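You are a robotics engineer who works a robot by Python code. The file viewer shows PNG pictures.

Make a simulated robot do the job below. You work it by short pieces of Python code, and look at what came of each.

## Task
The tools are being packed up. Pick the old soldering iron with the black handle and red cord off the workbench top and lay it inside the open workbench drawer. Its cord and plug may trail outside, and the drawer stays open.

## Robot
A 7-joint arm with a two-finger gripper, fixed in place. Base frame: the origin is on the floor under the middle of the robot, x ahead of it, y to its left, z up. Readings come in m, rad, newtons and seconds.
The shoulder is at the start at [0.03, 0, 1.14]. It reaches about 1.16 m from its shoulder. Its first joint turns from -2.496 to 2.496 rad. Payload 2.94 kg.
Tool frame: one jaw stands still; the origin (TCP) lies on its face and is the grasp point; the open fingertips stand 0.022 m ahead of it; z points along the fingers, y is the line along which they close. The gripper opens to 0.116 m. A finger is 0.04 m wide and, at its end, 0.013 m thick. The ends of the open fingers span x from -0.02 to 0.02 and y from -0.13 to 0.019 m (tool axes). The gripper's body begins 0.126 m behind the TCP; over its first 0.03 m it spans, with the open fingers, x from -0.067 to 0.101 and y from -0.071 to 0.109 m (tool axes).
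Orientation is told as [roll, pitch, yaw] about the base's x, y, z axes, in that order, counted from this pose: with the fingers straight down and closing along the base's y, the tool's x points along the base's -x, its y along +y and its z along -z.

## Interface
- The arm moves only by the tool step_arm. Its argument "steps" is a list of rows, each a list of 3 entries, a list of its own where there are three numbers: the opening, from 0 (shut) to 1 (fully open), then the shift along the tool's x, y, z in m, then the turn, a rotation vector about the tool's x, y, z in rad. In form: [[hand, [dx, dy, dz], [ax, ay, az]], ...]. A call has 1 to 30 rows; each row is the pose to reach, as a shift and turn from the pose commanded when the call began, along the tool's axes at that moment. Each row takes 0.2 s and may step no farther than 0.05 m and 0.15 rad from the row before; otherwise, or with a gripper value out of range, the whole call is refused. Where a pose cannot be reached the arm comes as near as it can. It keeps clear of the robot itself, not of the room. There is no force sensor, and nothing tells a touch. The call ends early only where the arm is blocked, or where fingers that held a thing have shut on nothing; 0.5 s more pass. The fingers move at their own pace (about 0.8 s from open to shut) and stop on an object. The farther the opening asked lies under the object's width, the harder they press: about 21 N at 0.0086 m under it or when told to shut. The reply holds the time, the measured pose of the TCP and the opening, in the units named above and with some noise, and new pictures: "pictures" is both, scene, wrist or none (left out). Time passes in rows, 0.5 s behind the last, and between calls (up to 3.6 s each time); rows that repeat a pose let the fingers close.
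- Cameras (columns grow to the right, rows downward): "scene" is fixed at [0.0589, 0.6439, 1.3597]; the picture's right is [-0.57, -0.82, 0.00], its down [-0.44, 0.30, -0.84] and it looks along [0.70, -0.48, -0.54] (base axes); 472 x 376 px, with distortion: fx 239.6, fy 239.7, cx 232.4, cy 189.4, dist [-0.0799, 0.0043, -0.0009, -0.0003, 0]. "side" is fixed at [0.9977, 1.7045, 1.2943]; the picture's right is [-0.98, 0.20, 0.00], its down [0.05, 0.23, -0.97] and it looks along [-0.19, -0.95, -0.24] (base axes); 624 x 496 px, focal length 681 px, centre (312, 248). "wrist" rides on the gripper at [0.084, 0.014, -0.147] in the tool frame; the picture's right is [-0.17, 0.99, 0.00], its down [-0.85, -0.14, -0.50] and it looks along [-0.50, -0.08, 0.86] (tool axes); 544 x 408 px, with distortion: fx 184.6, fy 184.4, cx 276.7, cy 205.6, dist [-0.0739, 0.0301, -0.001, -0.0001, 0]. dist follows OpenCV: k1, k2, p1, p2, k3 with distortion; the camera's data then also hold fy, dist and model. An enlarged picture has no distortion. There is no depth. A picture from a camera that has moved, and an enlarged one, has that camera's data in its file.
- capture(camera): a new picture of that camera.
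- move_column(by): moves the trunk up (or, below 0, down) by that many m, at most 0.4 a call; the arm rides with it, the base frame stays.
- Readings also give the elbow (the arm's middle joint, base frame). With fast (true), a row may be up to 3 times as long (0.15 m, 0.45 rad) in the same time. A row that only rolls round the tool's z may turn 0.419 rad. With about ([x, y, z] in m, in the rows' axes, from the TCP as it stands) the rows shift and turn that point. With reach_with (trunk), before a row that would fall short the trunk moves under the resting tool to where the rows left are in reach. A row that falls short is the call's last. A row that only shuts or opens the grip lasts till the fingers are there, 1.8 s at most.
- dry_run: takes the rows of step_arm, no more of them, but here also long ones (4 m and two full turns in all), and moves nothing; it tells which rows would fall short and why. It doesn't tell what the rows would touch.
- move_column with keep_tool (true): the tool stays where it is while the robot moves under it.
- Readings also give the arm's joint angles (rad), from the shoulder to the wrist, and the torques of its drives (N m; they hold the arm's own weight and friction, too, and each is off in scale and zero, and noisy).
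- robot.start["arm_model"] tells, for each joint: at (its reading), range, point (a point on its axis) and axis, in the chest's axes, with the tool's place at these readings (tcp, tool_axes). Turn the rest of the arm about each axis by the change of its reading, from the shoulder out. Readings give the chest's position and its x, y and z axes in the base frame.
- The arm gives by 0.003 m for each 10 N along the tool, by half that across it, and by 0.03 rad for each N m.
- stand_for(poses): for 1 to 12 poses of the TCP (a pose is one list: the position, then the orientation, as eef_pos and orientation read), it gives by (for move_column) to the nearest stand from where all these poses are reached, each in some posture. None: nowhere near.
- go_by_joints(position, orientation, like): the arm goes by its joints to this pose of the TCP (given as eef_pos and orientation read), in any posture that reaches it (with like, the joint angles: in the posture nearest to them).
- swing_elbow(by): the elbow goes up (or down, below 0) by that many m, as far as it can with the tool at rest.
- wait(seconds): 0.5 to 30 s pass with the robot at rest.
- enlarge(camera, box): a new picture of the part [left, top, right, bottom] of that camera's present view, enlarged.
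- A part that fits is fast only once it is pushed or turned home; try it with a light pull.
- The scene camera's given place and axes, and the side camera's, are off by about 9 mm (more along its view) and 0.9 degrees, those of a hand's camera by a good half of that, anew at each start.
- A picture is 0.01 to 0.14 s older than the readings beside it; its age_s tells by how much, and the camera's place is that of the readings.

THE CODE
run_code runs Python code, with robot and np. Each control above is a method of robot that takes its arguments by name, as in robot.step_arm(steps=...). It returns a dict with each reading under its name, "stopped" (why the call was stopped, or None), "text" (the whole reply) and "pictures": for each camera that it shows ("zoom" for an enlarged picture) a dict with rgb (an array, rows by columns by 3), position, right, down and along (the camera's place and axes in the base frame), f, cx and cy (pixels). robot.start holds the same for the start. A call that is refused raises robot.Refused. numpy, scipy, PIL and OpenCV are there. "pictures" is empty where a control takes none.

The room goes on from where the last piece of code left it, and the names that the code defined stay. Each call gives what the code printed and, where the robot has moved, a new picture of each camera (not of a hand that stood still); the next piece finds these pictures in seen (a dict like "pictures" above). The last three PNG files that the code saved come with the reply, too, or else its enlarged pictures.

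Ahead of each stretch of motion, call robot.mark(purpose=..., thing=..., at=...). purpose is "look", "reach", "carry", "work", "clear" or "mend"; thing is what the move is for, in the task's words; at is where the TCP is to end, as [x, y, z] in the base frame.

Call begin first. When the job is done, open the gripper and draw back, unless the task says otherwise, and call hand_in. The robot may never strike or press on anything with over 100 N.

Request:
begin()

```text
The code runs in /workdir/runs/start0.
time: 0.0
eef_pos: [0.594, -0.2838, 1.1188]
orientation: [0.002, 0.003, 0.0]
opening: 0.116
joint angles: [0.36, 0.309, 0.079, 0.209, -0.096, 0.457, -0.466]
joint torques: [0.18, -20.42, -2.4, -3.89, 0.03, -0.2, 0.17]
elbow: [0.4067, -0.1861, 1.5139]
trunk travel left (down, up): [-0.318, 0.172]
chest position: [0.0019, -0.0019, 1.2242]
chest axes: [[1.0, 0.0002, -0.002], [-0.0002, 1.0, 0.0011], [0.002, -0.0011, 1.0]]
at 0 s; pictures: scene, wrist, side
```

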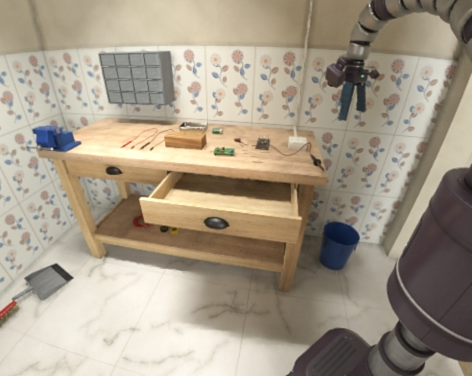

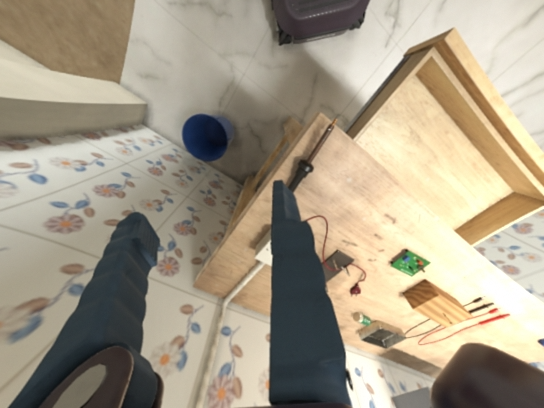

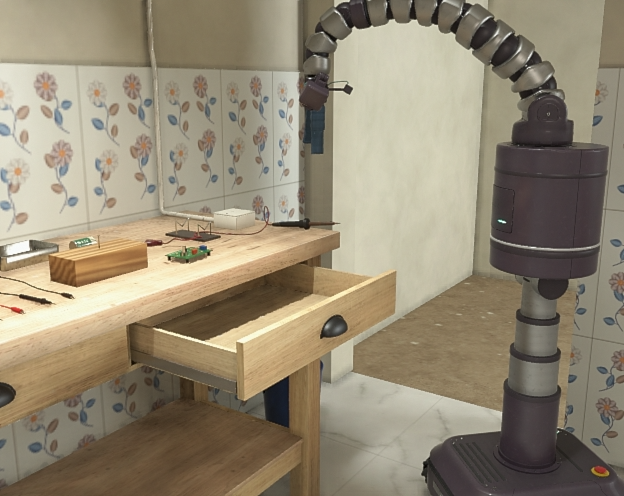

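```python
print(robot.start.keys())
print(robot.start['arm_model'])
from PIL import Image
for k,p in robot.start['pictures'].items():
    print(k,{a:b for a,b in p.items() if a!='rgb'})
Z={}
def zoom(cam,box,name):
    r=robot.enlarge(camera=cam,box=box)
    p=r['pictures']['zoom']; Z[name]=p
    Image.fromarray(p['rgb']).save(name+'.png')
    print(name,p['rgb'].shape,{a:b for a,b in p.items() if a!='rgb'})
    return p
zoom('wrist',[230,90,400,310],'w1')
zoom('side',[150,180,360,280],'s1')
zoom('scene',[240,120,340,190],'c1')
```

```text
dict_keys(['stopped', 'text', 'time', 'eef_pos', 'orientation', 'opening', 'joint angles', 'joint torques', 'elbow', 'trunk travel left (down, up)', 'chest position', 'chest axes', 'pictures', 'arm_model'])
{'at': [0.35971, 0.30823, 0.07819, 0.20961, -0.09547, 0.45763, -0.46635], 'range': [[-2.46091, 2.46091], [-0.41888, 0.64577], [-0.62832, 0.62832], [-0.29671, 0.64577], [-2.86234, 2.86234], [-0.68068, 0.68068], [-3.00197, 3.00197]], 'point': [[0.0277, 0.0013, -0.084], [0.0835, -0.0196, 0.1218], [0.1832, -0.0628, 0.204], [0.4016, -0.1869, 0.2892], [0.4614, -0.217, 0.276], [0.5902, -0.2818, 0.1618], [0.5904, -0.2819, 0.1018]], 'axis': [[0.002, -0.0011, -1.0], [1.0562, 2.8079, -0.0011], [1.1307, -0.4259, -1.5938], [1.8559, 3.5235, 0.375], [0.8764, -0.441, -0.1935], [1.3486, 2.6798, 0.0005], [0.0027, -0.0012, -1.0]], 'slides': [False, False, False, False, False, False, False], 'tcp': [0.591, -0.2821, -0.1012], 'tool_axes': [[-1.0, -0.0002, -0.0027], [-0.0002, 1.0, -0.0012], [0.0027, -0.0012, -1.0]]}
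scene {'position': array([0.0589, 0.6439, 1.3597]), 'right': array([-0.568, -0.823,  0.   ]), 'down': array([-0.4405,  0.304 , -0.8447]), 'along': array([ 0.6952, -0.4798, -0.5352]), 'f': 239.6, 'cx': 232.4, 'cy': 189.4, 'fy': 239.7, 'dist': array([-0.0799,  0.0043, -0.0009, -0.0003,  0.    ]), 'model': 'radial', 'age_s': 0.051}
wrist {'position': array([ 0.5128, -0.2706,  1.2659]), 'right': array([1.659e-01, 9.861e-01, 1.000e-04]), 'down': array([ 0.8531, -0.1436,  0.5016]), 'along': array([ 0.4946, -0.0832, -0.8651]), 'f': 184.6, 'cx': 276.7, 'cy': 205.6, 'fy': 184.4, 'dist': array([-0.0739,  0.0301, -0.001 , -0.0001,  0.    ]), 'model': 'radial', 'age_s': 0.048}
side {'position': array([0.9977, 1.7045, 1.2943]), 'right': array([-0.9802,  0.198 ,  0.    ]), 'down': array([ 0.047 ,  0.2327, -0.9714]), 'along': array([-0.1923, -0.9522, -0.2374]), 'f': 681.4, 'cx': 312.0, 'cy': 248.0, 'age_s': 0.072}
w1 (410, 544, 3) {'position': array([ 0.5128, -0.2706,  1.2659]), 'right': array([1.659e-01, 9.861e-01, 1.000e-04]), 'down': array([ 0.8531, -0.1436,  0.5016]), 'along': array([ 0.4946, -0.0832, -0.8651]), 'f': 329.0, 'cx': 200.0, 'cy': 214.8, 'age_s': 0.048}
s1 (496, 624, 3) {'position': array([0.9977, 1.7045, 1.2943]), 'right': array([-0.9802,  0.198 ,  0.    ]), 'down': array([ 0.047 ,  0.2327, -0.9714]), 'along': array([-0.1923, -0.9522, -0.2374]), 'f': 2024.7, 'cx': 481.4, 'cy': 301.5, 'age_s': 0.072}
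c1 (376, 472, 3) {'position': array([0.0589, 0.6439, 1.3597]), 'right': array([-0.568, -0.823,  0.   ]), 'down': array([-0.4405,  0.304 , -0.8447]), 'along': array([ 0.6952, -0.4798, -0.5352]), 'f': 1101.9, 'cx': -34.9, 'cy': 349.6, 'age_s': 0.051}
at 0 s; pictures: w1.png, s1.png, c1.png
```

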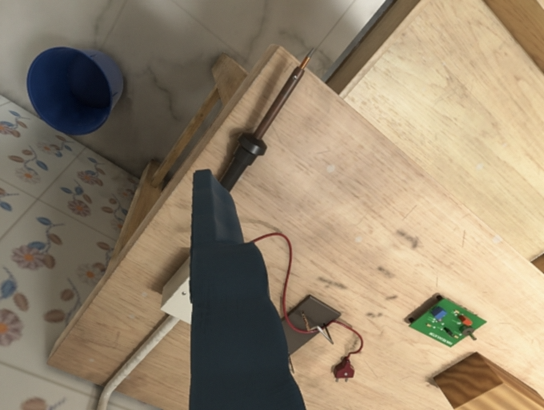

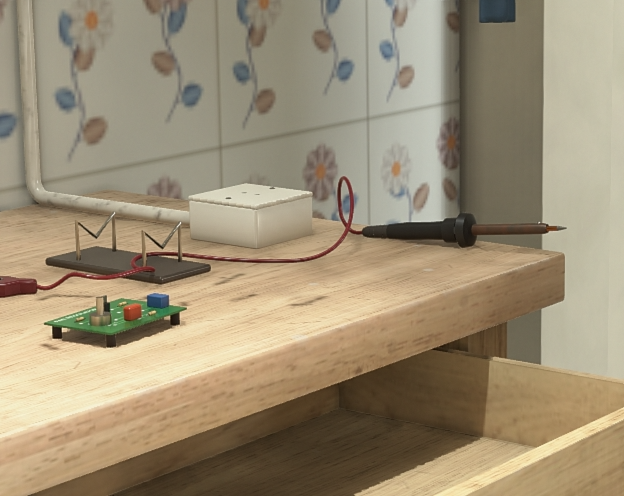

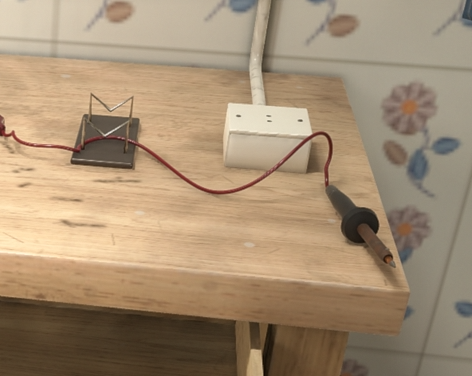

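```python
zoom('wrist',[305,235,375,305],'w2')
zoom('side',[140,205,240,255],'s2')
zoom('scene',[228,125,283,165],'c2')
```

```text
w2 (410, 544, 3) {'position': array([ 0.5128, -0.2706,  1.2659]), 'right': array([1.659e-01, 9.861e-01, 1.000e-04]), 'down': array([ 0.8531, -0.1436,  0.5016]), 'along': array([ 0.4946, -0.0832, -0.8651]), 'f': 1026.4, 'cx': -90.4, 'cy': -164.7, 'age_s': 0.048}
s2 (496, 624, 3) {'position': array([0.9977, 1.7045, 1.2943]), 'right': array([-0.9802,  0.198 ,  0.    ]), 'down': array([ 0.047 ,  0.2327, -0.9714]), 'along': array([-0.1923, -0.9522, -0.2374]), 'f': 4251.8, 'cx': 1073.3, 'cy': 360.3, 'age_s': 0.072}
c2 (376, 472, 3) {'position': array([0.0589, 0.6439, 1.3597]), 'right': array([-0.568, -0.823,  0.   ]), 'down': array([-0.4405,  0.304 , -0.8447]), 'along': array([ 0.6952, -0.4798, -0.5352]), 'f': 2037.7, 'cx': 37.5, 'cy': 568.0, 'age_s': 0.051}
at 0 s; pictures: w2.png, s2.png, c2.png
```

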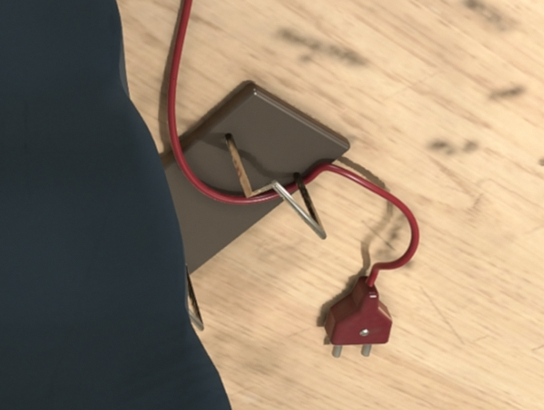

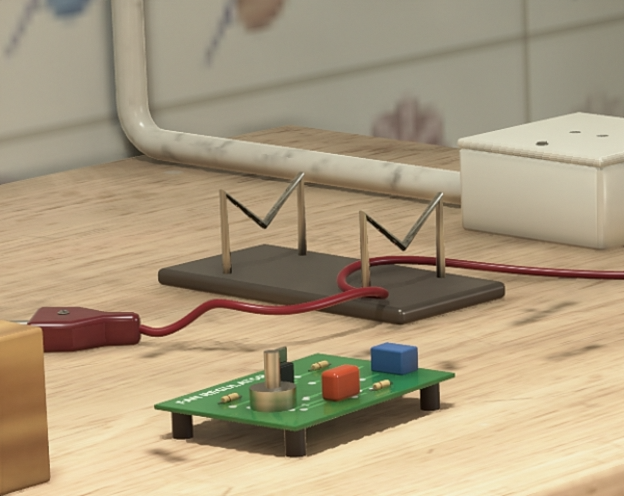

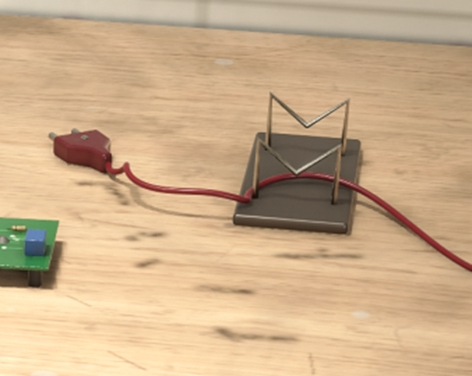

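```python
import cv2
def ray(p,uv):
    u,v=uv
    if 'dist' in p and p.get('dist') is not None:
        K=np.array([[p['f'],0,p['cx']],[0,p.get('fy',p['f']),p['cy']],[0,0,1]])
        x,y=cv2.undistortPointsIter(np.array([[[u,v]]],float),K,np.array(p['dist']),None,None,(3,100,1e-9))[0,0]
    else:
        x=(u-p['cx'])/p['f']; y=(v-p['cy'])/p['f']
    d=x*np.array(p['right'])+y*np.array(p['down'])+np.array(p['along'])
    return np.array(p['position']),d/np.linalg.norm(d)
def tri(*obs):
    A=np.zeros((3,3));b=np.zeros(3);rs=[]
    for p,uv in obs:
        if isinstance(p,str):p=Z[p]
        o,d=ray(p,uv);M=np.eye(3)-np.outer(d,d);A+=M;b+=M@o;rs.append((o,M))
    X=np.linalg.solve(A,b)
    return X.round(4),[round(float(np.linalg.norm(M@(X-o))),4) for o,M in rs]
def onz(p,uv,z):
    if isinstance(p,str):p=Z[p]
    o,d=ray(p,uv);return (o+d*(z-o[2])/d[2]).round(4)
def proj(p,X):
    if isinstance(p,str):p=Z[p]
    d=np.array(X)-p['position'];x=d@p['right']/(d@p['along']);y=d@p['down']/(d@p['along'])
    if p.get('dist') is not None:
        k1,k2,p1,p2,k3=p['dist'];r=x*x+y*y;s=1+k1*r+k2*r*r
        x,y=x*s+2*p1*x*y+p2*(r+2*x*x),y*s+p1*(r+2*y*y)+2*p2*x*y
    return np.array([p['cx']+p['f']*x,p['cy']+p.get('fy',p['f'])*y])
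print('tip',tri(('w1',(314,48)),('s1',(567,228)),('c1',(394,267))))
print('collar',tri(('w1',(252,145)),('s1',(465,230)),('c1',(360,225))))
print('tail',tri(('s1',(364,231)),('c1',(329,187))))
print('bench corner top',tri(('w1',(276,44)),('s1',(563,253)),('c1',(408,291))))
print('plug screw',tri(('w2',(364,333)),('s2',(63,312)),('c2',(84,137))))
print('stand FL top',tri(('w2',(349,146)),('s2',(402,313)),('c2',(235,216))))
print('stand FR top',tri(('w2',(251,84)),('s2',(504,284)),('c2',(350,224))))
print('post FL base',tri(('w2',(297,177)),('s2',(366,291)),('c2',(254,197))))
print('post FR base',tri(('w2',(228,136)),('s2',(441,276)),('c2',(335,203))))
print('post FL top',tri(('w2',(323,237)),('s2',(363,211)),('c2',(257,140))))
print('post FR top',tri(('w2',(249,195)),('s2',(441,194)),('c2',(340,146))))
zoom('side',[110,240,410,420],'s3')
zoom('scene',[130,150,330,260],'c3')
zoom('wrist',[320,10,544,260],'w3')
```

```text
tip (array([ 0.5472, -0.1577,  0.9   ]), [0.0066, 0.0096, 0.0051])
collar (array([ 0.636 , -0.2259,  0.889 ]), [0.0096, 0.0115, 0.0041])
tail (array([ 0.7195, -0.2756,  0.8825]), [0.0031, 0.0031])
bench corner top (array([ 0.5429, -0.1873,  0.8681]), [0.006, 0.0089, 0.0078])
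plug screw (array([ 1.0784, -0.1004,  0.8934]), [0.0129, 0.0109, 0.0047])
stand FL top (array([ 0.9374, -0.1108,  0.8834]), [0.0122, 0.0115, 0.0037])
stand FR top (array([ 0.8893, -0.1599,  0.8824]), [0.0105, 0.0103, 0.0032])
post FL base (array([ 0.9513, -0.1376,  0.8867]), [0.0128, 0.0107, 0.0051])
post FR base (array([ 0.9171, -0.1725,  0.8851]), [0.0127, 0.0113, 0.004])
post FL top (array([ 0.9512, -0.1372,  0.9233]), [0.0132, 0.011, 0.0051])
post FR top (array([ 0.9159, -0.1723,  0.9226]), [0.0132, 0.0114, 0.0049])
s3 (496, 624, 3) {'position': array([0.9977, 1.7045, 1.2943]), 'right': array([-0.9802,  0.198 ,  0.    ]), 'down': array([ 0.047 ,  0.2327, -0.9714]), 'along': array([-0.1923, -0.9522, -0.2374]), 'f': 1417.3, 'cx': 420.2, 'cy': 77.4, 'age_s': 0.072}
c3 (376, 472, 3) {'position': array([0.0589, 0.6439, 1.3597]), 'right': array([-0.568, -0.823,  0.   ]), 'down': array([-0.4405,  0.304 , -0.8447]), 'along': array([ 0.6952, -0.4798, -0.5352]), 'f': 553.1, 'cx': 241.6, 'cy': 150.8, 'age_s': 0.051}
w3 (410, 544, 3) {'position': array([ 0.5128, -0.2706,  1.2659]), 'right': array([1.659e-01, 9.861e-01, 1.000e-04]), 'down': array([ 0.8531, -0.1436,  0.5016]), 'along': array([ 0.4946, -0.0832, -0.8651]), 'f': 289.1, 'cx': 43.5, 'cy': 320.1, 'age_s': 0.048}
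at 0 s; pictures: s3.png, c3.png, w3.png
```

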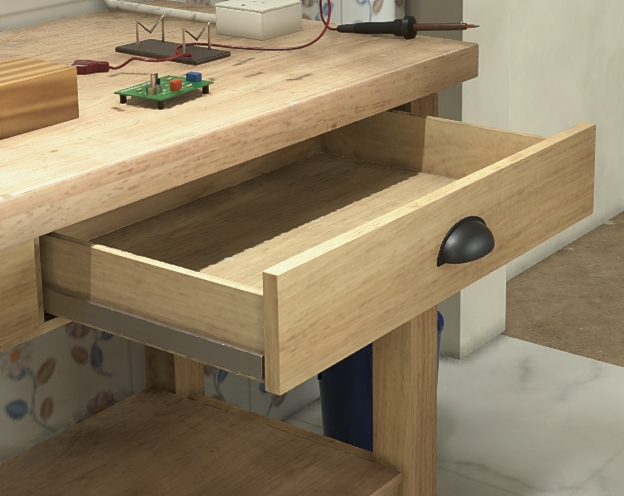

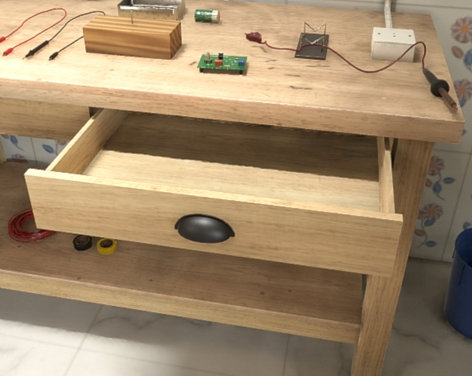

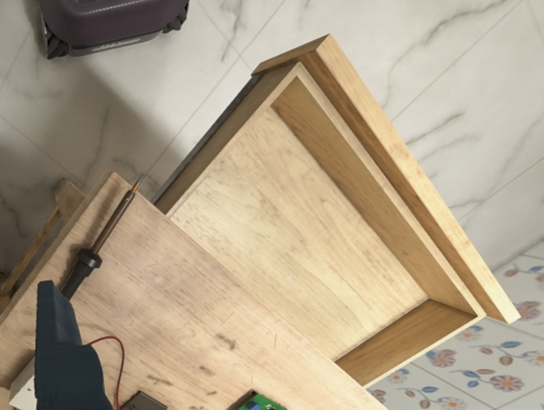

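```python
print('front R top outer',tri(('w3',(330,34)),('s3',(596,124)),('c3',(403,220))))
print('front L top outer',tri(('w3',(521,317)),('s3',(277,275)),('c3',(24,174))))
zoom('side',[280,70,370,170],'s4')
zoom('scene',[315,45,395,130],'c4')
zoom('wrist',[270,105,350,205],'w4')
```

```text
front R top outer (array([0.4508, 0.0733, 0.8194]), [0.0033, 0.0068, 0.0064])
front L top outer (array([0.8931, 0.5117, 0.826 ]), [0.0034, 0.007, 0.0042])
s4 (496, 624, 3) {'position': array([0.9977, 1.7045, 1.2943]), 'right': array([-0.9802,  0.198 ,  0.    ]), 'down': array([ 0.047 ,  0.2327, -0.9714]), 'along': array([-0.1923, -0.9522, -0.2374]), 'f': 3379.6, 'cx': 247.5, 'cy': 882.9, 'age_s': 0.072}
c4 (376, 472, 3) {'position': array([0.0589, 0.6439, 1.3597]), 'right': array([-0.568, -0.823,  0.   ]), 'down': array([-0.4405,  0.304 , -0.8447]), 'along': array([ 0.6952, -0.4798, -0.5352]), 'f': 948.5, 'cx': -277.0, 'cy': 614.6, 'age_s': 0.051}
w4 (410, 544, 3) {'position': array([ 0.5128, -0.2706,  1.2659]), 'right': array([1.659e-01, 9.861e-01, 1.000e-04]), 'down': array([ 0.8531, -0.1436,  0.5016]), 'along': array([ 0.4946, -0.0832, -0.8651]), 'f': 734.9, 'cx': 135.6, 'cy': 411.7, 'age_s': 0.048}
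at 0 s; pictures: s4.png, c4.png, w4.png
```

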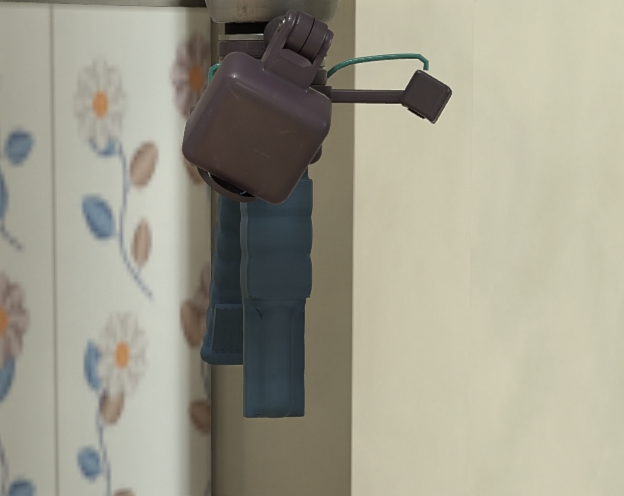

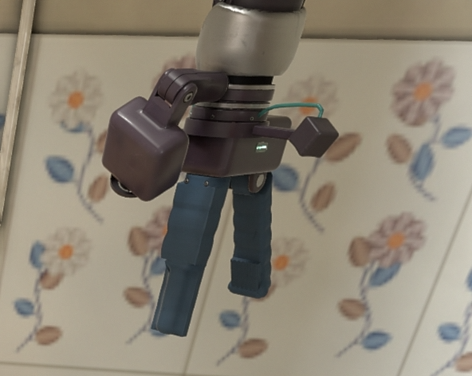

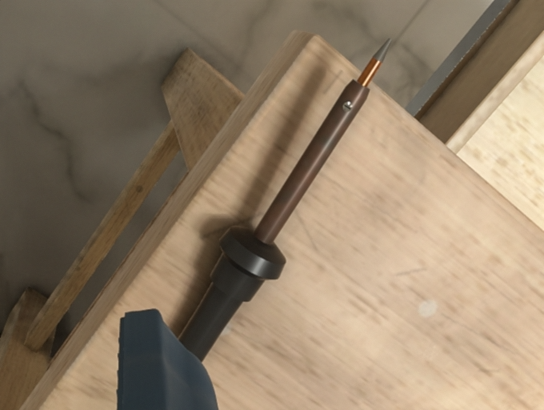

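```python
from scipy.optimize import least_squares
from scipy.spatial.transform import Rotation as Rot
R0=np.diag([-1.,1,-1])
def Rof(o): return Rot.from_euler('xyz',o).as_matrix()@R0
pts={
'tip':[('w4',(390,38)),('s1',(567,228)),('c1',(394,267))],
'collar':[('w4',(252,254)),('s1',(465,230)),('c1',(360,225))],
'screw':[('w4',(348,105)),('s1',(541,223))],
'tail':[('s1',(364,231)),('c1',(329,187))],
'plugscrew':[('w2',(364,333)),('s2',(63,312)),('c2',(84,137))],
'sFL':[('w2',(349,146)),('s2',(402,313)),('c2',(235,216))],
'sFR':[('w2',(251,84)),('s2',(504,284)),('c2',(350,224))],
'sBL':[('s2',(160,270)),('c2',(257,133))],
'sBR':[('s2',(266,244)),('c2',(360,140))],
'pFLb':[('w2',(297,177)),('s2',(366,291)),('c2',(254,197))],
'pFRb':[('w2',(228,136)),('s2',(441,276)),('c2',(335,203))],
'pFLt':[('w2',(323,237)),('s2',(363,211)),('c2',(257,140))],
'pFRt':[('w2',(249,195)),('s2',(441,194)),('c2',(340,146))],
'pBLt':[('w2',(201,328)),('s2',(222,191)),('c2',(272,94))],
'pBRt':[('s2',(302,174)),('c2',(349,100))],
'dR':[('w3',(330,34)),('s3',(596,124)),('c3',(403,220))],
'dL':[('w3',(521,317)),('s3',(277,275)),('c3',(24,174))],
'dRbot':[('s3',(593,213)),('c3',(390,277))],
'dLbot':[('s3',(279,396)),('c3',(37,228))],
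'corner':[('w4',(317,35)),('s1',(563,253)),('c1',(408,291))],
}
Rs=Rof(robot.start['orientation']);Ps=np.array(robot.start['eef_pos'])
known=[(Ps+Rs@np.array([0,0.008,0.022]),[('s4',(274,416)),('c4',(169,333))])]
camof=lambda n:{'w':0,'s':1,'c':2}[n[0]]
def corr(p,c):
    q=dict(p);M=np.array([p['right'],p['down'],p['along']]).T
    q['position']=np.array(p['position'])+M@c[:3]
    M2=M@Rot.from_rotvec(c[3:]).as_matrix()
    q['right'],q['down'],q['along']=M2.T
    return q
def BA(pts,known):
    names=list(pts)
    x0=np.concatenate([np.zeros(18)]+[tri(*pts[n])[0] for n in names])
    def res(x):
        C=x[:18].reshape(3,6);r=[]
        for i,s in enumerate([0.55,1,1]):
            r+=list(C[i,:3]/(np.array([.006,.006,.009])*s))+list(C[i,3:]/(0.0095*s))
        for j,n in enumerate(names):
            X=x[18+3*j:21+3*j]
            for im,uv in pts[n]:
                r+=list((proj(corr(Z[im],C[camof(im)]),X)-uv)/1.5)
        for X,ob in known:
            for im,uv in ob:
                r+=list((proj(corr(Z[im],C[camof(im)]),X)-uv)/3)
        return np.array(r)
    s=least_squares(res,x0,loss='soft_l1')
    print('cost',s.cost,'max',np.abs(s.fun).max())
    return s.x[:18].reshape(3,6),{n:s.x[18+3*j:21+3*j] for j,n in enumerate(names)}
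np.set_printoptions(precision=4,suppress=True)
C,P=BA(pts,known)
print(C)
for n in P:print(n,P[n])
def ZC(n):return corr(Z[n],C[camof(n)])
u=P['dL']-P['dR'];u[2]=0;u/=np.linalg.norm(u);v=np.array([u[1],-u[0],0])
print('u',u,np.degrees(np.arctan2(u[1],u[0])))
O=P['corner'].copy();O[2]=0
def B(X):X=np.array(X)-O;return np.array([X@u,X@v,X[2]])
def W(b):return O+b[0]*u+b[1]*v+np.array([0,0,b[2]])
for n in P:print(n,B(P[n]))
```

```text
cost 13.002947934144675 max 2.8807087947862065
[[ 0.0026 -0.0035  0.0071  0.0046  0.0028  0.0058]
 [-0.0016 -0.0007 -0.0002  0.005  -0.0059  0.0008]
 [ 0.0031  0.0028 -0.0045  0.0072  0.0021 -0.0087]]
tip [ 0.5499 -0.1626  0.9088]
collar [ 0.6375 -0.228   0.8979]
screw [ 0.5729 -0.1817  0.9114]
tail [ 0.7292 -0.2954  0.8876]
plugscrew [ 1.0819 -0.1034  0.8967]
sFL [ 0.9398 -0.1142  0.8877]
sFR [ 0.8918 -0.1631  0.8876]
sBL [ 1.0433 -0.2171  0.889 ]
sBR [ 0.9957 -0.2657  0.889 ]
pFLb [ 0.9539 -0.1409  0.8913]
pFRb [ 0.9195 -0.1753  0.89  ]
pFLt [ 0.954  -0.1404  0.9276]
pFRt [ 0.9185 -0.1753  0.9272]
pBLt [ 1.0139 -0.2008  0.9275]
pBRt [ 0.9782 -0.2358  0.927 ]
dR [0.4544 0.0655 0.8257]
dL [0.896  0.5065 0.8271]
dRbot [0.4554 0.0671 0.7081]
dLbot [0.8973 0.5067 0.7096]
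corner [ 0.5461 -0.1869  0.879 ]
u [0.7076 0.7066 0.    ] 44.9574290083141
tip [ 0.0198 -0.0145  0.9088]
collar [0.0356 0.0937 0.8979]
screw [0.0226 0.0152 0.9114]
tail [0.0529 0.2061 0.8876]
plugscrew [0.4381 0.3195 0.8967]
sFL [0.3299 0.2267 0.8877]
sFR [0.2614 0.2274 0.8876]
sBL [0.3305 0.3727 0.889 ]
sBR [0.2624 0.3735 0.889 ]
pFLb [0.321  0.2556 0.8913]
pFRb [0.2724 0.2556 0.89  ]
pFLt [0.3214 0.2553 0.9276]
pFRt [0.2717 0.2549 0.9272]
pBLt [0.3212 0.3404 0.9275]
pBRt [0.2712 0.3398 0.927 ]
dR [ 0.1134 -0.2434  0.8257]
dL [ 0.7375 -0.2434  0.8271]
dRbot [ 0.1153 -0.2438  0.7081]
dLbot [ 0.7386 -0.2427  0.7096]
corner [0.    0.    0.879]
at 0 s; pictures: none, as the robot has not moved
```

```python
zoom('side',[200,195,300,250],'s5')
zoom('scene',[262,132,322,172],'c5')
zoom('side',[280,250,410,320],'s6')
```

```text
s5 (496, 624, 3) {'position': array([0.9977, 1.7045, 1.2943]), 'right': array([-0.9802,  0.198 ,  0.    ]), 'down': array([ 0.047 ,  0.2327, -0.9714]), 'along': array([-0.1923, -0.9522, -0.2374]), 'f': 4251.8, 'cx': 698.9, 'cy': 407.1, 'age_s': 0.072}
c5 (376, 472, 3) {'position': array([0.0589, 0.6439, 1.3597]), 'right': array([-0.568, -0.823,  0.   ]), 'down': array([-0.4405,  0.304 , -0.8447]), 'along': array([ 0.6952, -0.4798, -0.5352]), 'f': 1841.8, 'cx': -227.8, 'cy': 478.9, 'age_s': 0.051}
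s6 (496, 624, 3) {'position': array([0.9977, 1.7045, 1.2943]), 'right': array([-0.9802,  0.198 ,  0.    ]), 'down': array([ 0.047 ,  0.2327, -0.9714]), 'along': array([-0.1923, -0.9522, -0.2374]), 'f': 3270.6, 'cx': 153.6, 'cy': 70.4, 'age_s': 0.072}
at 0 s; pictures: s5.png, c5.png, s6.png
```

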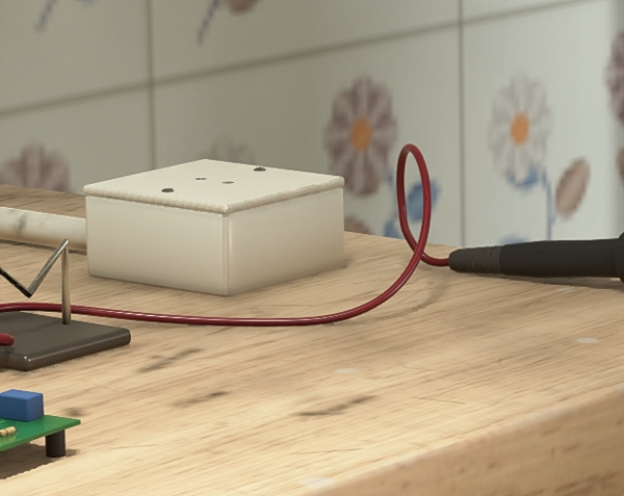

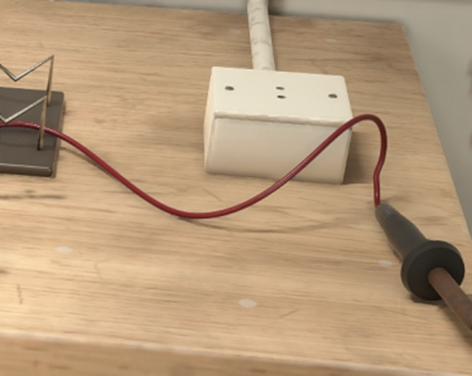

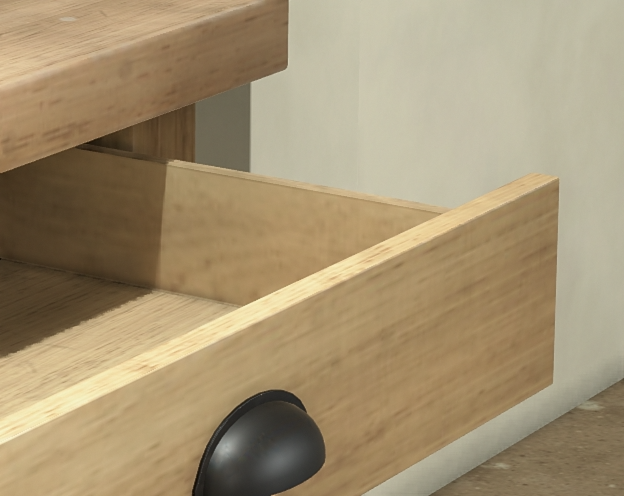

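```python
def densify(pl,n=40):
    pl=np.array(pl,float);return np.vstack([np.linspace(a,b,n,endpoint=False) for a,b in zip(pl[:-1],pl[1:])]+[pl[-1:]])
cs=[(378,207),(377,190),(378,170),(384,145),(381,124),(367,116),(345,127),(320,148),(290,174),(260,196),(225,212),(195,216),(165,208),(135,189),(105,166),(75,144),(45,130),(15,125)]
ss=densify([(450,262),(435,261),(418,251),(406,232),(401,195),(402,160),(411,148),(421,162),(427,195),(424,235),(412,268),(385,295),(350,313),(310,320),(250,322),(180,319),(120,314),(70,309),(20,307),(0,309)],10)
# monotone match
D=np.array([[max(tri((ZC('c5'),a),(ZC('s5'),b))[1]) for b in ss] for a in cs])
acc=D.copy();bk=np.zeros(D.shape,int)
for i in range(1,len(cs)):
    for j in range(len(ss)):
        lo=max(0,j-25);hi=max(1,j-3);k=lo+np.argmin(acc[i-1,lo:hi]);acc[i,j]+=acc[i-1,k];bk[i,j]=k
j=np.argmin(acc[-1]);m=[j]
for i in range(len(cs)-1,0,-1):j=bk[i,j];m.append(j)
m=m[::-1]
cord=np.array([B(tri((ZC('c5'),a),(ZC('s5'),ss[j]))[0]) for a,j in zip(cs,m)])
print(cord,np.linalg.norm(np.diff(cord,axis=0),axis=1).sum())
# drawer
for z in (0.80,0.81,0.815):
    print(z,'inner top FR',B(onz(ZC('w3'),(297,76),z)),'inner top FL',B(onz(ZC('w3'),(477,316),z)),'right wall inner (side)',B(onz(ZC('s6'),(168,165),z)),B(onz(ZC('s6'),(430,213),z)))
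for z in (0.72,0.73,0.735,0.74):
    print(z,'floor FR',B(onz(ZC('w3'),(271,105),z)),'FL',B(onz(ZC('w3'),(429,297),z)),'side',B(onz(ZC('s6'),(155,289),z)))
print('bench edge',[B(onz(ZC('w3'),p,0.88)) for p in [(167,215),(250,290),(333,362)]])
print('box',tri((ZC('s5'),(226,209)),(ZC('c5'),(214,114))),B(tri((ZC('s5'),(226,209)),(ZC('c5'),(214,114)))[0]),B(tri((ZC('s5'),(343,180)),(ZC('c5'),(352,122)))[0]))
print('pcb',[B(onz(ZC('w1'),p,0.895)) for p in [(409,325),(442,296),(487,321),(451,346)]])
print('spots',tri((ZC('s5'),(587,341)),(ZC('c5'),(248,303)),(ZC('w4'),(426,309))),tri((ZC('s5'),(346,371)),(ZC('c5'),(64,249))))
print('tail',B(tri((ZC('s5'),(450,262)),(ZC('c5'),(380,208)))[0]))
```

```text
[[0.0534 0.2125 0.8855]
 [0.0537 0.2277 0.8908]
 [0.0545 0.2335 0.9019]
 [0.0535 0.2359 0.9189]
 [0.0585 0.2313 0.9341]
 [0.07   0.2169 0.9435]
 [0.0843 0.201  0.9414]
 [0.0989 0.1862 0.9324]
 [0.1155 0.174  0.9185]
 [0.132  0.1669 0.9054]
 [0.1516 0.1682 0.8925]
 [0.169  0.1766 0.8848]
 [0.1878 0.185  0.8844]
 [0.2073 0.2163 0.8832]
 [0.228  0.2456 0.8857]
 [0.2496 0.2714 0.8897]
 [0.2709 0.2821 0.8937]
 [0.2916 0.278  0.8971]] 0.3915533382036005
0.8 inner top FR [ 0.1288 -0.2161  0.8   ] inner top FL [ 0.717  -0.2153  0.8   ] right wall inner (side) [ 0.1312 -0.0001  0.8   ] [ 0.136  -0.1765  0.8   ]
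0.81 inner top FR [ 0.1243 -0.2107  0.81  ] inner top FL [ 0.6996 -0.2099  0.81  ] right wall inner (side) [ 0.162  -0.0206  0.81  ] [ 0.1667 -0.1935  0.81  ]
0.815 inner top FR [ 0.122  -0.2079  0.815 ] inner top FL [ 0.6909 -0.2071  0.815 ] right wall inner (side) [ 0.1775 -0.0309  0.815 ] [ 0.1821 -0.202   0.815 ]
0.72 floor FR [ 0.165 -0.218  0.72 ] FL [ 0.7207 -0.2186  0.72  ] side [0.1227 0.015  0.72  ]
0.73 floor FR [ 0.1605 -0.2133  0.73  ] FL [ 0.7058 -0.2139  0.73  ] side [ 0.1494 -0.003   0.73  ]
0.735 floor FR [ 0.1582 -0.211   0.735 ] FL [ 0.6984 -0.2115  0.735 ] side [ 0.1627 -0.012   0.735 ]
0.74 floor FR [ 0.1559 -0.2086  0.74  ] FL [ 0.6909 -0.2091  0.74  ] side [ 0.1761 -0.021   0.74  ]
bench edge [array([ 0.0854, -0.002 ,  0.88  ]), array([0.2593, 0.0004, 0.88  ]), array([0.4848, 0.0001, 0.88  ])]
box (array([ 0.8408, -0.2539,  0.9238]), [0.0001, 0.0001]) [0.1612 0.2556 0.9238] [0.0729 0.2565 0.9244]
pcb [array([0.4282, 0.1774, 0.895 ]), array([0.4171, 0.11  , 0.895 ]), array([0.5217, 0.1011, 0.895 ]), array([0.5274, 0.1688, 0.895 ])]
spots (array([ 0.6907, -0.1347,  0.8802]), [0.0003, 0.0002, 0.0004]) (array([ 0.8039, -0.0936,  0.8811]), [0.0004, 0.0004])
tail [0.0528 0.2079 0.8862]
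at 0 s; pictures: none, as the robot has not moved
```

```python
zoom('wrist',[330,255,362,279],'w7')
zoom('side',[188,218,218,244],'s7')
zoom('scene',[253,136,273,152],'c7')
```

```text
w7 (410, 544, 3) {'position': array([ 0.5128, -0.2706,  1.2659]), 'right': array([0.1659, 0.9861, 0.0001]), 'down': array([ 0.8531, -0.1436,  0.5016]), 'along': array([ 0.4946, -0.0832, -0.8651]), 'f': 2514.7, 'cx': -691.9, 'cy': -650.3, 'age_s': 0.048}
s7 (496, 624, 3) {'position': array([0.9977, 1.7045, 1.2943]), 'right': array([-0.9802,  0.198 ,  0.    ]), 'down': array([ 0.047 ,  0.2327, -0.9714]), 'along': array([-0.1923, -0.9522, -0.2374]), 'f': 10902.0, 'cx': 2056.0, 'cy': 520.0, 'age_s': 0.072}
c7 (376, 472, 3) {'position': array([0.0589, 0.6439, 1.3597]), 'right': array([-0.568, -0.823,  0.   ]), 'down': array([-0.4405,  0.304 , -0.8447]), 'along': array([ 0.6952, -0.4798, -0.5352]), 'f': 3106.1, 'cx': -162.8, 'cy': 779.3, 'age_s': 0.051}
at 0 s; pictures: w7.png, s7.png, c7.png
```

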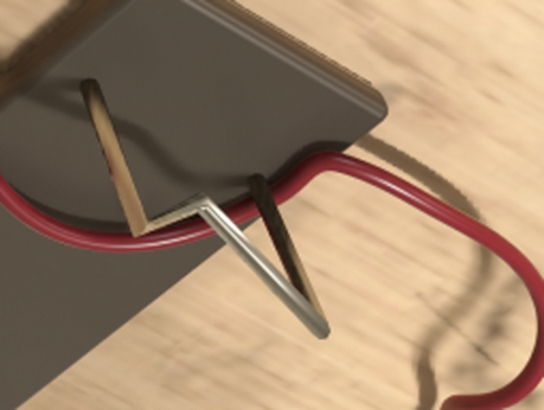

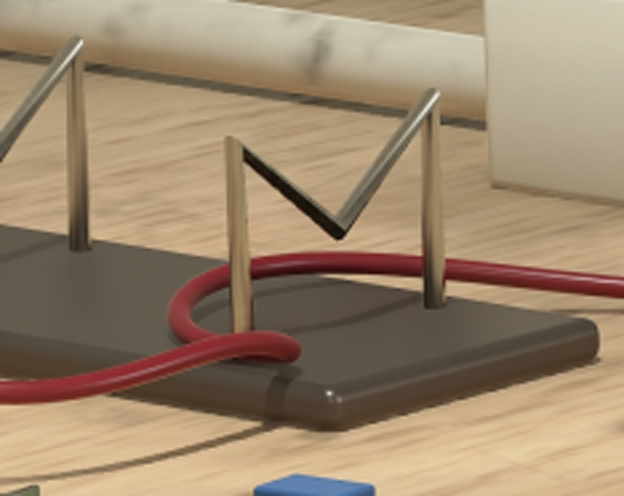

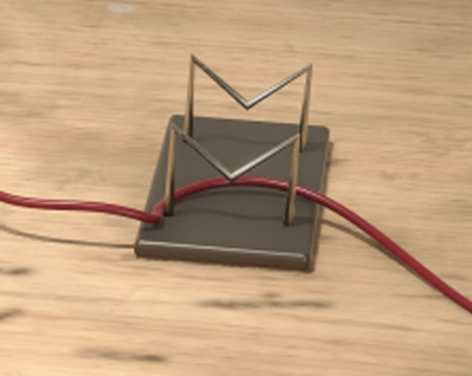

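```python
zoom('side',[262,205,348,245],'s8')
ax=P['tail']-P['tip'];L=np.linalg.norm(ax);ax/=L
print('len',L,ax,np.degrees(np.arctan2(ax[1],ax[0])))
yaw0=np.arctan2(ax[1],ax[0])
G=P['collar']+ax*0.045
Rg=Rof([0,0,yaw0])
Tg=G+Rg[:,1]*0.011;Tg[2]=0.906
print(G,Tg)
def sf(ps):
    r=robot.stand_for(poses=[list(map(float,list(p)+list(o))) for p,o in ps]);return r['text']
g=(Tg,[0,0,yaw0])
pl=(W([0.38,-0.13,0.748]),[0,0,np.radians(-130)])
print(sf([g]));print(sf([pl]));print(sf([g,pl]))
for b in [(0.1,0.15,1.3),(0.2,0.15,1.3),(0.3,0.18,1.3),(0.36,0.2,1.3),(0.36,0.2,1.25),(0.25,0.15,1.36)]:
    l=(W(b),[0,0,yaw0]);print(b,W(b),sf([l]),'|',sf([g,l]),'|',sf([g,l,pl]))
```

```text
s8 (496, 624, 3) {'position': array([0.9977, 1.7045, 1.2943]), 'right': array([-0.9802,  0.198 ,  0.    ]), 'down': array([ 0.047 ,  0.2327, -0.9714]), 'along': array([-0.1923, -0.9522, -0.2374]), 'f': 4943.9, 'cx': 362.8, 'cy': 414.9, 'age_s': 0.072}
len 0.224122843935169 [ 0.8001 -0.5923 -0.0945] -36.511658645436746
[ 0.6736 -0.2547  0.8936] [ 0.6801 -0.2458  0.906 ]
by: 0.0
by: -0.1
by: -0.1
(0.1, 0.15, 1.3) [ 0.7229 -0.2224  1.3   ] by: None | by: None | by: None
(0.2, 0.15, 1.3) [ 0.7937 -0.1517  1.3   ] by: None | by: None | by: None
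(0.3, 0.18, 1.3) [ 0.8856 -0.1023  1.3   ] by: None | by: None | by: None
(0.36, 0.2, 1.3) [ 0.9422 -0.074   1.3   ] by: None | by: None | by: None
(0.36, 0.2, 1.25) [ 0.9422 -0.074   1.25  ] by: None | by: None | by: None
(0.25, 0.15, 1.36) [ 0.829  -0.1164  1.36  ] by: None | by: None | by: None
at 0 s; pictures: scene, wrist, side, s8.png
```

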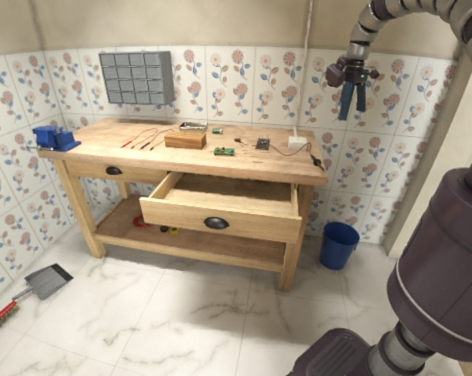

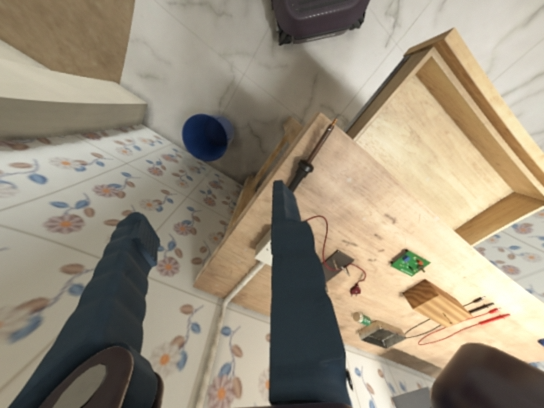

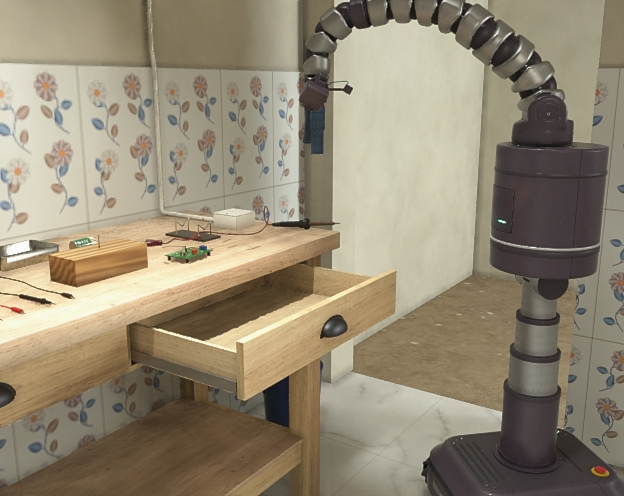

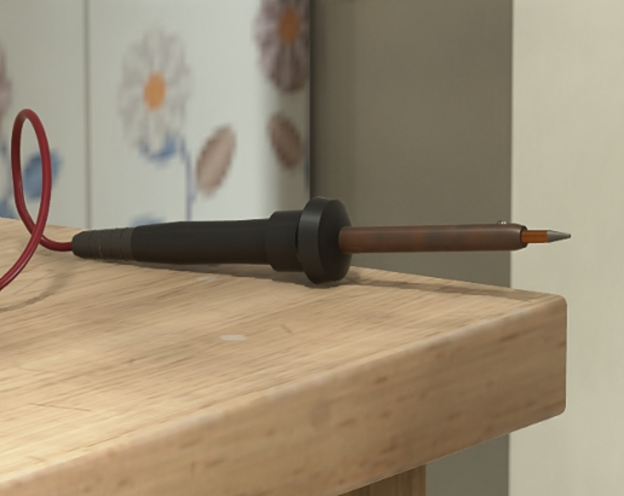

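```python
for b in [(0.2,0.15,1.15),(0.2,0.15,1.25),(0.3,0.18,1.15),(0.3,0.18,1.22),(0.3,0.18,1.28),(0.35,0.2,1.2),(0.35,0.2,1.26)]:
    out=[]
    for pt in (-20,-35,-50,-65):
        l=(W(b),[0,np.radians(pt),yaw0]);out.append((pt,sf([l])))
    print(b,W(b),out)
for b,y in [((0.38,-0.13,0.748),-135),((0.38,-0.13,0.9),-135),((0.38,-0.1,1.0),-110),((0.38,0.0,1.1),-90),((0.32,-0.11,0.748),25),((0.32,-0.11,0.748),45)]:
    print(b,y,W(b),sf([(W(b),[0,0,np.radians(y)])]))
```

```text
(0.2, 0.15, 1.15) [ 0.7937 -0.1517  1.15  ] [(-20, 'by: 0.1'), (-35, 'by: 0.0'), (-50, 'by: 0.0'), (-65, 'by: 0.0')]
(0.2, 0.15, 1.25) [ 0.7937 -0.1517  1.25  ] [(-20, 'by: 0.1'), (-35, 'by: 0.1'), (-50, 'by: 0.0'), (-65, 'by: 0.0')]
(0.3, 0.18, 1.15) [ 0.8856 -0.1023  1.15  ] [(-20, 'by: None'), (-35, 'by: 0.1'), (-50, 'by: 0.0'), (-65, 'by: 0.0')]
(0.3, 0.18, 1.22) [ 0.8856 -0.1023  1.22  ] [(-20, 'by: None'), (-35, 'by: 0.1'), (-50, 'by: 0.1'), (-65, 'by: 0.0')]
(0.3, 0.18, 1.28) [ 0.8856 -0.1023  1.28  ] [(-20, 'by: None'), (-35, 'by: 0.1'), (-50, 'by: 0.1'), (-65, 'by: 0.0')]
(0.35, 0.2, 1.2) [ 0.9351 -0.0811  1.2   ] [(-20, 'by: None'), (-35, 'by: None'), (-50, 'by: 0.1'), (-65, 'by: 0.1')]
(0.35, 0.2, 1.26) [ 0.9351 -0.0811  1.26  ] [(-20, 'by: None'), (-35, 'by: None'), (-50, 'by: 0.1'), (-65, 'by: 0.1')]
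(0.38, -0.13, 0.748) -135 [0.7232 0.1736 0.748 ] by: -0.1
(0.38, -0.13, 0.9) -135 [0.7232 0.1736 0.9   ] by: 0.0
(0.38, -0.1, 1.0) -110 [0.7444 0.1524 1.    ] by: 0.1
(0.38, 0.0, 1.1) -90 [0.815  0.0816 1.1   ] by: None
(0.32, -0.11, 0.748) 25 [0.6949 0.1171 0.748 ] by: 0.0
(0.32, -0.11, 0.748) 45 [0.6949 0.1171 0.748 ] by: 0.0
at 0 s; pictures: scene, wrist, side
```

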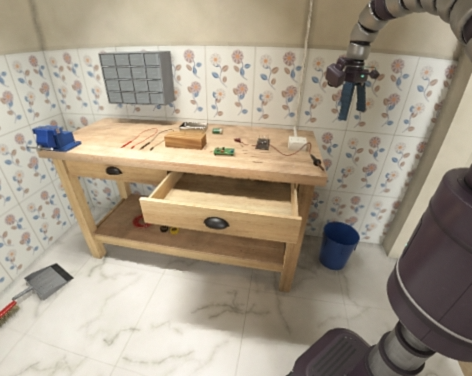

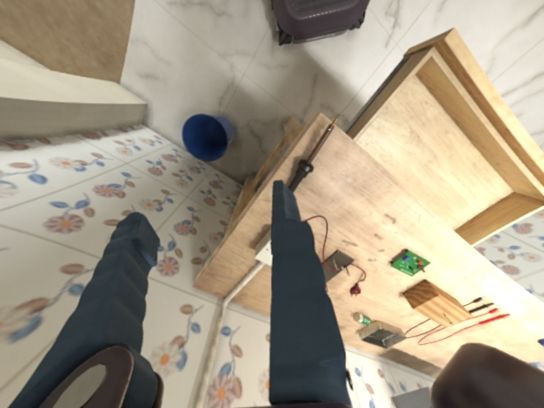

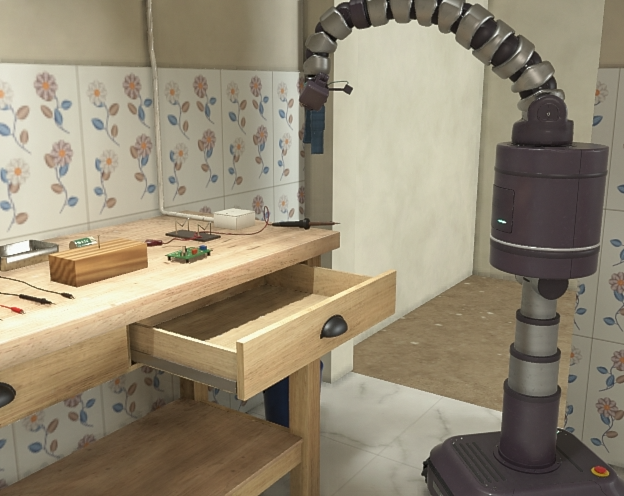

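```python
from scipy.spatial.transform import Slerp, RotationSpline
from scipy.interpolate import PchipInterpolator
cmdP=np.array(robot.start['eef_pos'],float);cmdR=Rof([0,0,0]);cmdH=1.0
def rel(p,R,h,P0=None,R0_=None):
    P0=cmdP if P0 is None else P0;R0_=cmdR if R0_ is None else R0_
    return [float(h),[float(a) for a in R0_.T@(np.array(p)-P0)],[float(a) for a in Rot.from_matrix(R0_.T@R).as_rotvec()]]
def Rd(r,p,y):return Rof(np.radians([r,p,y]))
def lean(p,ang,yaw):
    d=np.array([p[0]-0.03,p[1],0]);d/=np.linalg.norm(d)
    a=np.cross([0,0,-1],d)
    return Rot.from_rotvec(a*np.radians(ang)).as_matrix()@Rd(0,0,yaw)
def dry(wps):
    r=robot.dry_run(steps=[rel(*w) for w in wps]);print(r['text']);return r
y0=np.degrees(yaw0)
def wp(b,ang,yaw,h=0):
    p=W(b);return (p,lean(p,ang,yaw),h)
pre=[(Tg+[0,0,0.07],Rg,0.5),(Tg,Rg,0.5),(Tg+[0,0,0.06],Rg,0)]
for top,a in [((0.3,0.18,1.22),60),((0.33,0.18,1.22),60),((0.35,0.2,1.2),65),((0.33,0.18,1.27),65)]:
    print(top,a)
    r=dry(pre+[wp((0.15,0.15,1.1),30,-36),wp(top,a,-36),wp((0.36,0.05,1.12),40,-60),wp((0.38,-0.1,0.98),15,-100),wp((0.38,-0.13,0.88),0,-130),wp((0.38,-0.13,0.75),0,-130)])
```

```text
(0.3, 0.18, 1.22) 60
would fall short: row 9 (row 9: joint 2 at its end (1 is at the shoulder); short by 0.056 m and 0.0 rad; the last pose is in reach with the trunk moved by -0.05 m; with reach_with the robot looks for a place from which the rows are in reach)
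(0.33, 0.18, 1.22) 60
would fall short: row 9 (row 9: joint 2 at its end (1 is at the shoulder); short by 0.061 m and 0.0 rad; the last pose is in reach with the trunk moved by -0.05 m; with reach_with the robot looks for a place from which the rows are in reach)
(0.35, 0.2, 1.2) 65
would fall short: row 9 (row 9: joint 2 at its end (1 is at the shoulder); short by 0.055 m and 0.0 rad; the last pose is in reach with the trunk moved by -0.05 m; with reach_with the robot looks for a place from which the rows are in reach)
(0.33, 0.18, 1.27) 65
would fall short: row 9 (row 9: joint 2 at its end (1 is at the shoulder); short by 0.061 m and 0.0 rad; the last pose is in reach with the trunk moved by -0.05 m; with reach_with the robot looks for a place from which the rows are in reach)
at 0 s; pictures: scene, wrist, side
```

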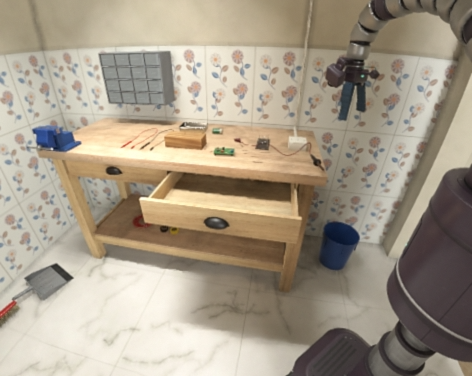

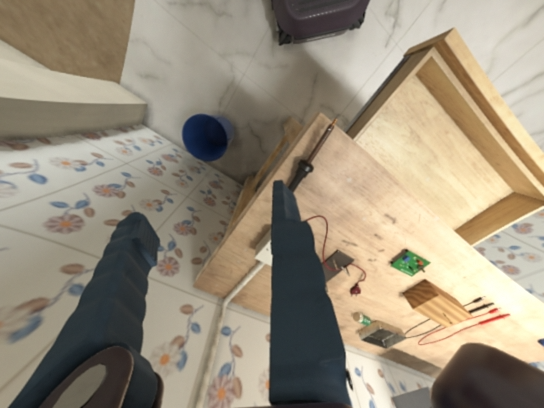

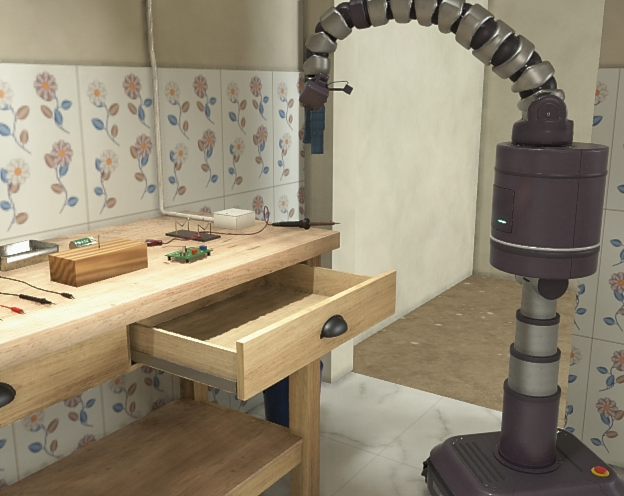

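```python
def path(wps,step=0.03,astep=0.11,ease=True):
    Ps=np.array([cmdP]+[w[0] for w in wps]);Rs_=Rot.from_matrix([cmdR]+[w[1] for w in wps]);Hs=[cmdH]+[w[2] for w in wps]
    seg=[max(np.linalg.norm(Ps[i+1]-Ps[i])/step,(Rs_[i].inv()*Rs_[i+1]).magnitude()/astep,0.5) for i in range(len(wps))]
    t=np.r_[0,np.cumsum(seg)];T=t[-1]
    n=int(np.ceil(T))+(1 if ease else 0)
    w=np.ones(n)
    if ease and n>2:w[0]=w[-1]=0.5
    ts=np.clip(np.cumsum(w)/w.sum()*T,0,T)
    if len(wps)>1: fp=PchipInterpolator(t,Ps);fr=RotationSpline(t,Rs_)
    else: fp=lambda s:Ps[0]+(Ps[1]-Ps[0])*s/T;fr=Slerp(t,Rs_)
    return [(fp(s),fr(s).as_matrix(),float(np.interp(s,t,Hs))) for s in ts]
def run(ps,**k):
    global cmdP,cmdR,cmdH,last
    r=robot.step_arm(steps=[rel(*p) for p in ps],**k);last=r
    cmdP,cmdR,cmdH=np.array(ps[-1][0]),ps[-1][1],ps[-1][2]
    print(r['text']);print('stopped',r['stopped'],'err',np.array(r['eef_pos'])-cmdP,Rot.from_matrix(Rof(r['orientation'])@cmdR.T).as_rotvec(),'bench',B(r['eef_pos']))
    return r
G=P['collar']+ax*0.047
Tg=G+Rg[:,1]*0.0105;Tg[2]=0.906
robot.mark(purpose='reach',thing='soldering iron with the black handle',at=Tg.tolist())
r=run(path([(Tg+Rg[:,1]*0.008+[0,0,0.06],Rg,0.5)],step=0.035))
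zoom('wrist',[190,100,350,260],'w9')
zoom('side',[240,170,350,250],'s9')
zoom('scene',[285,125,345,180],'c9')
```

```text
time: 2.5
eef_pos: [0.6881, -0.2405, 0.9684]
orientation: [0.0, 0.004, -0.637]
opening: 0.0576
joint angles: [0.23, 0.463, 0.084, 0.096, -0.031, 0.457, 0.246]
joint torques: [0.0, -22.11, -2.25, -3.2, -0.06, -0.22, 0.1]
elbow: [0.4914, -0.1602, 1.3622]
joints allow a turn about the tool's z of: [2.793, -3.316]
trunk travel left (down, up): [-0.318, 0.172]
chest position: [0.0023, -0.0016, 1.2243]
chest axes: [[1.0, 0.0, -0.0024], [0.0, 1.0, 0.0009], [0.0024, -0.0009, 1.0]]
stopped None err [0.0019 0.0005 0.0024] [0.0024 0.0032 0.0002] bench [0.0626 0.1382 0.9684]
w9 (410, 544, 3) {'position': array([ 0.6298, -0.1802,  1.1152]), 'right': array([ 0.7194,  0.6946, -0.0027]), 'down': array([ 0.6024, -0.6219,  0.5003]), 'along': array([ 0.3458, -0.3615, -0.8658]), 'f': 458.8, 'cx': 289.3, 'cy': 271.0, 'age_s': 0.048}
s9 (496, 624, 3) {'position': array([0.9977, 1.7045, 1.2943]), 'right': array([-0.9802,  0.198 ,  0.    ]), 'down': array([ 0.047 ,  0.2327, -0.9714]), 'along': array([-0.1923, -0.9522, -0.2374]), 'f': 3865.3, 'cx': 408.4, 'cy': 463.6, 'age_s': 0.105}
c9 (376, 472, 3) {'position': array([0.0589, 0.6439, 1.3597]), 'right': array([-0.568, -0.823,  0.   ]), 'down': array([-0.4405,  0.304 , -0.8447]), 'along': array([ 0.6952, -0.4798, -0.5352]), 'f': 1596.3, 'cx': -324.7, 'cy': 439.1, 'age_s': 0.085}
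at 2 s; pictures: scene, wrist, side, w9.png, s9.png, c9.png
```

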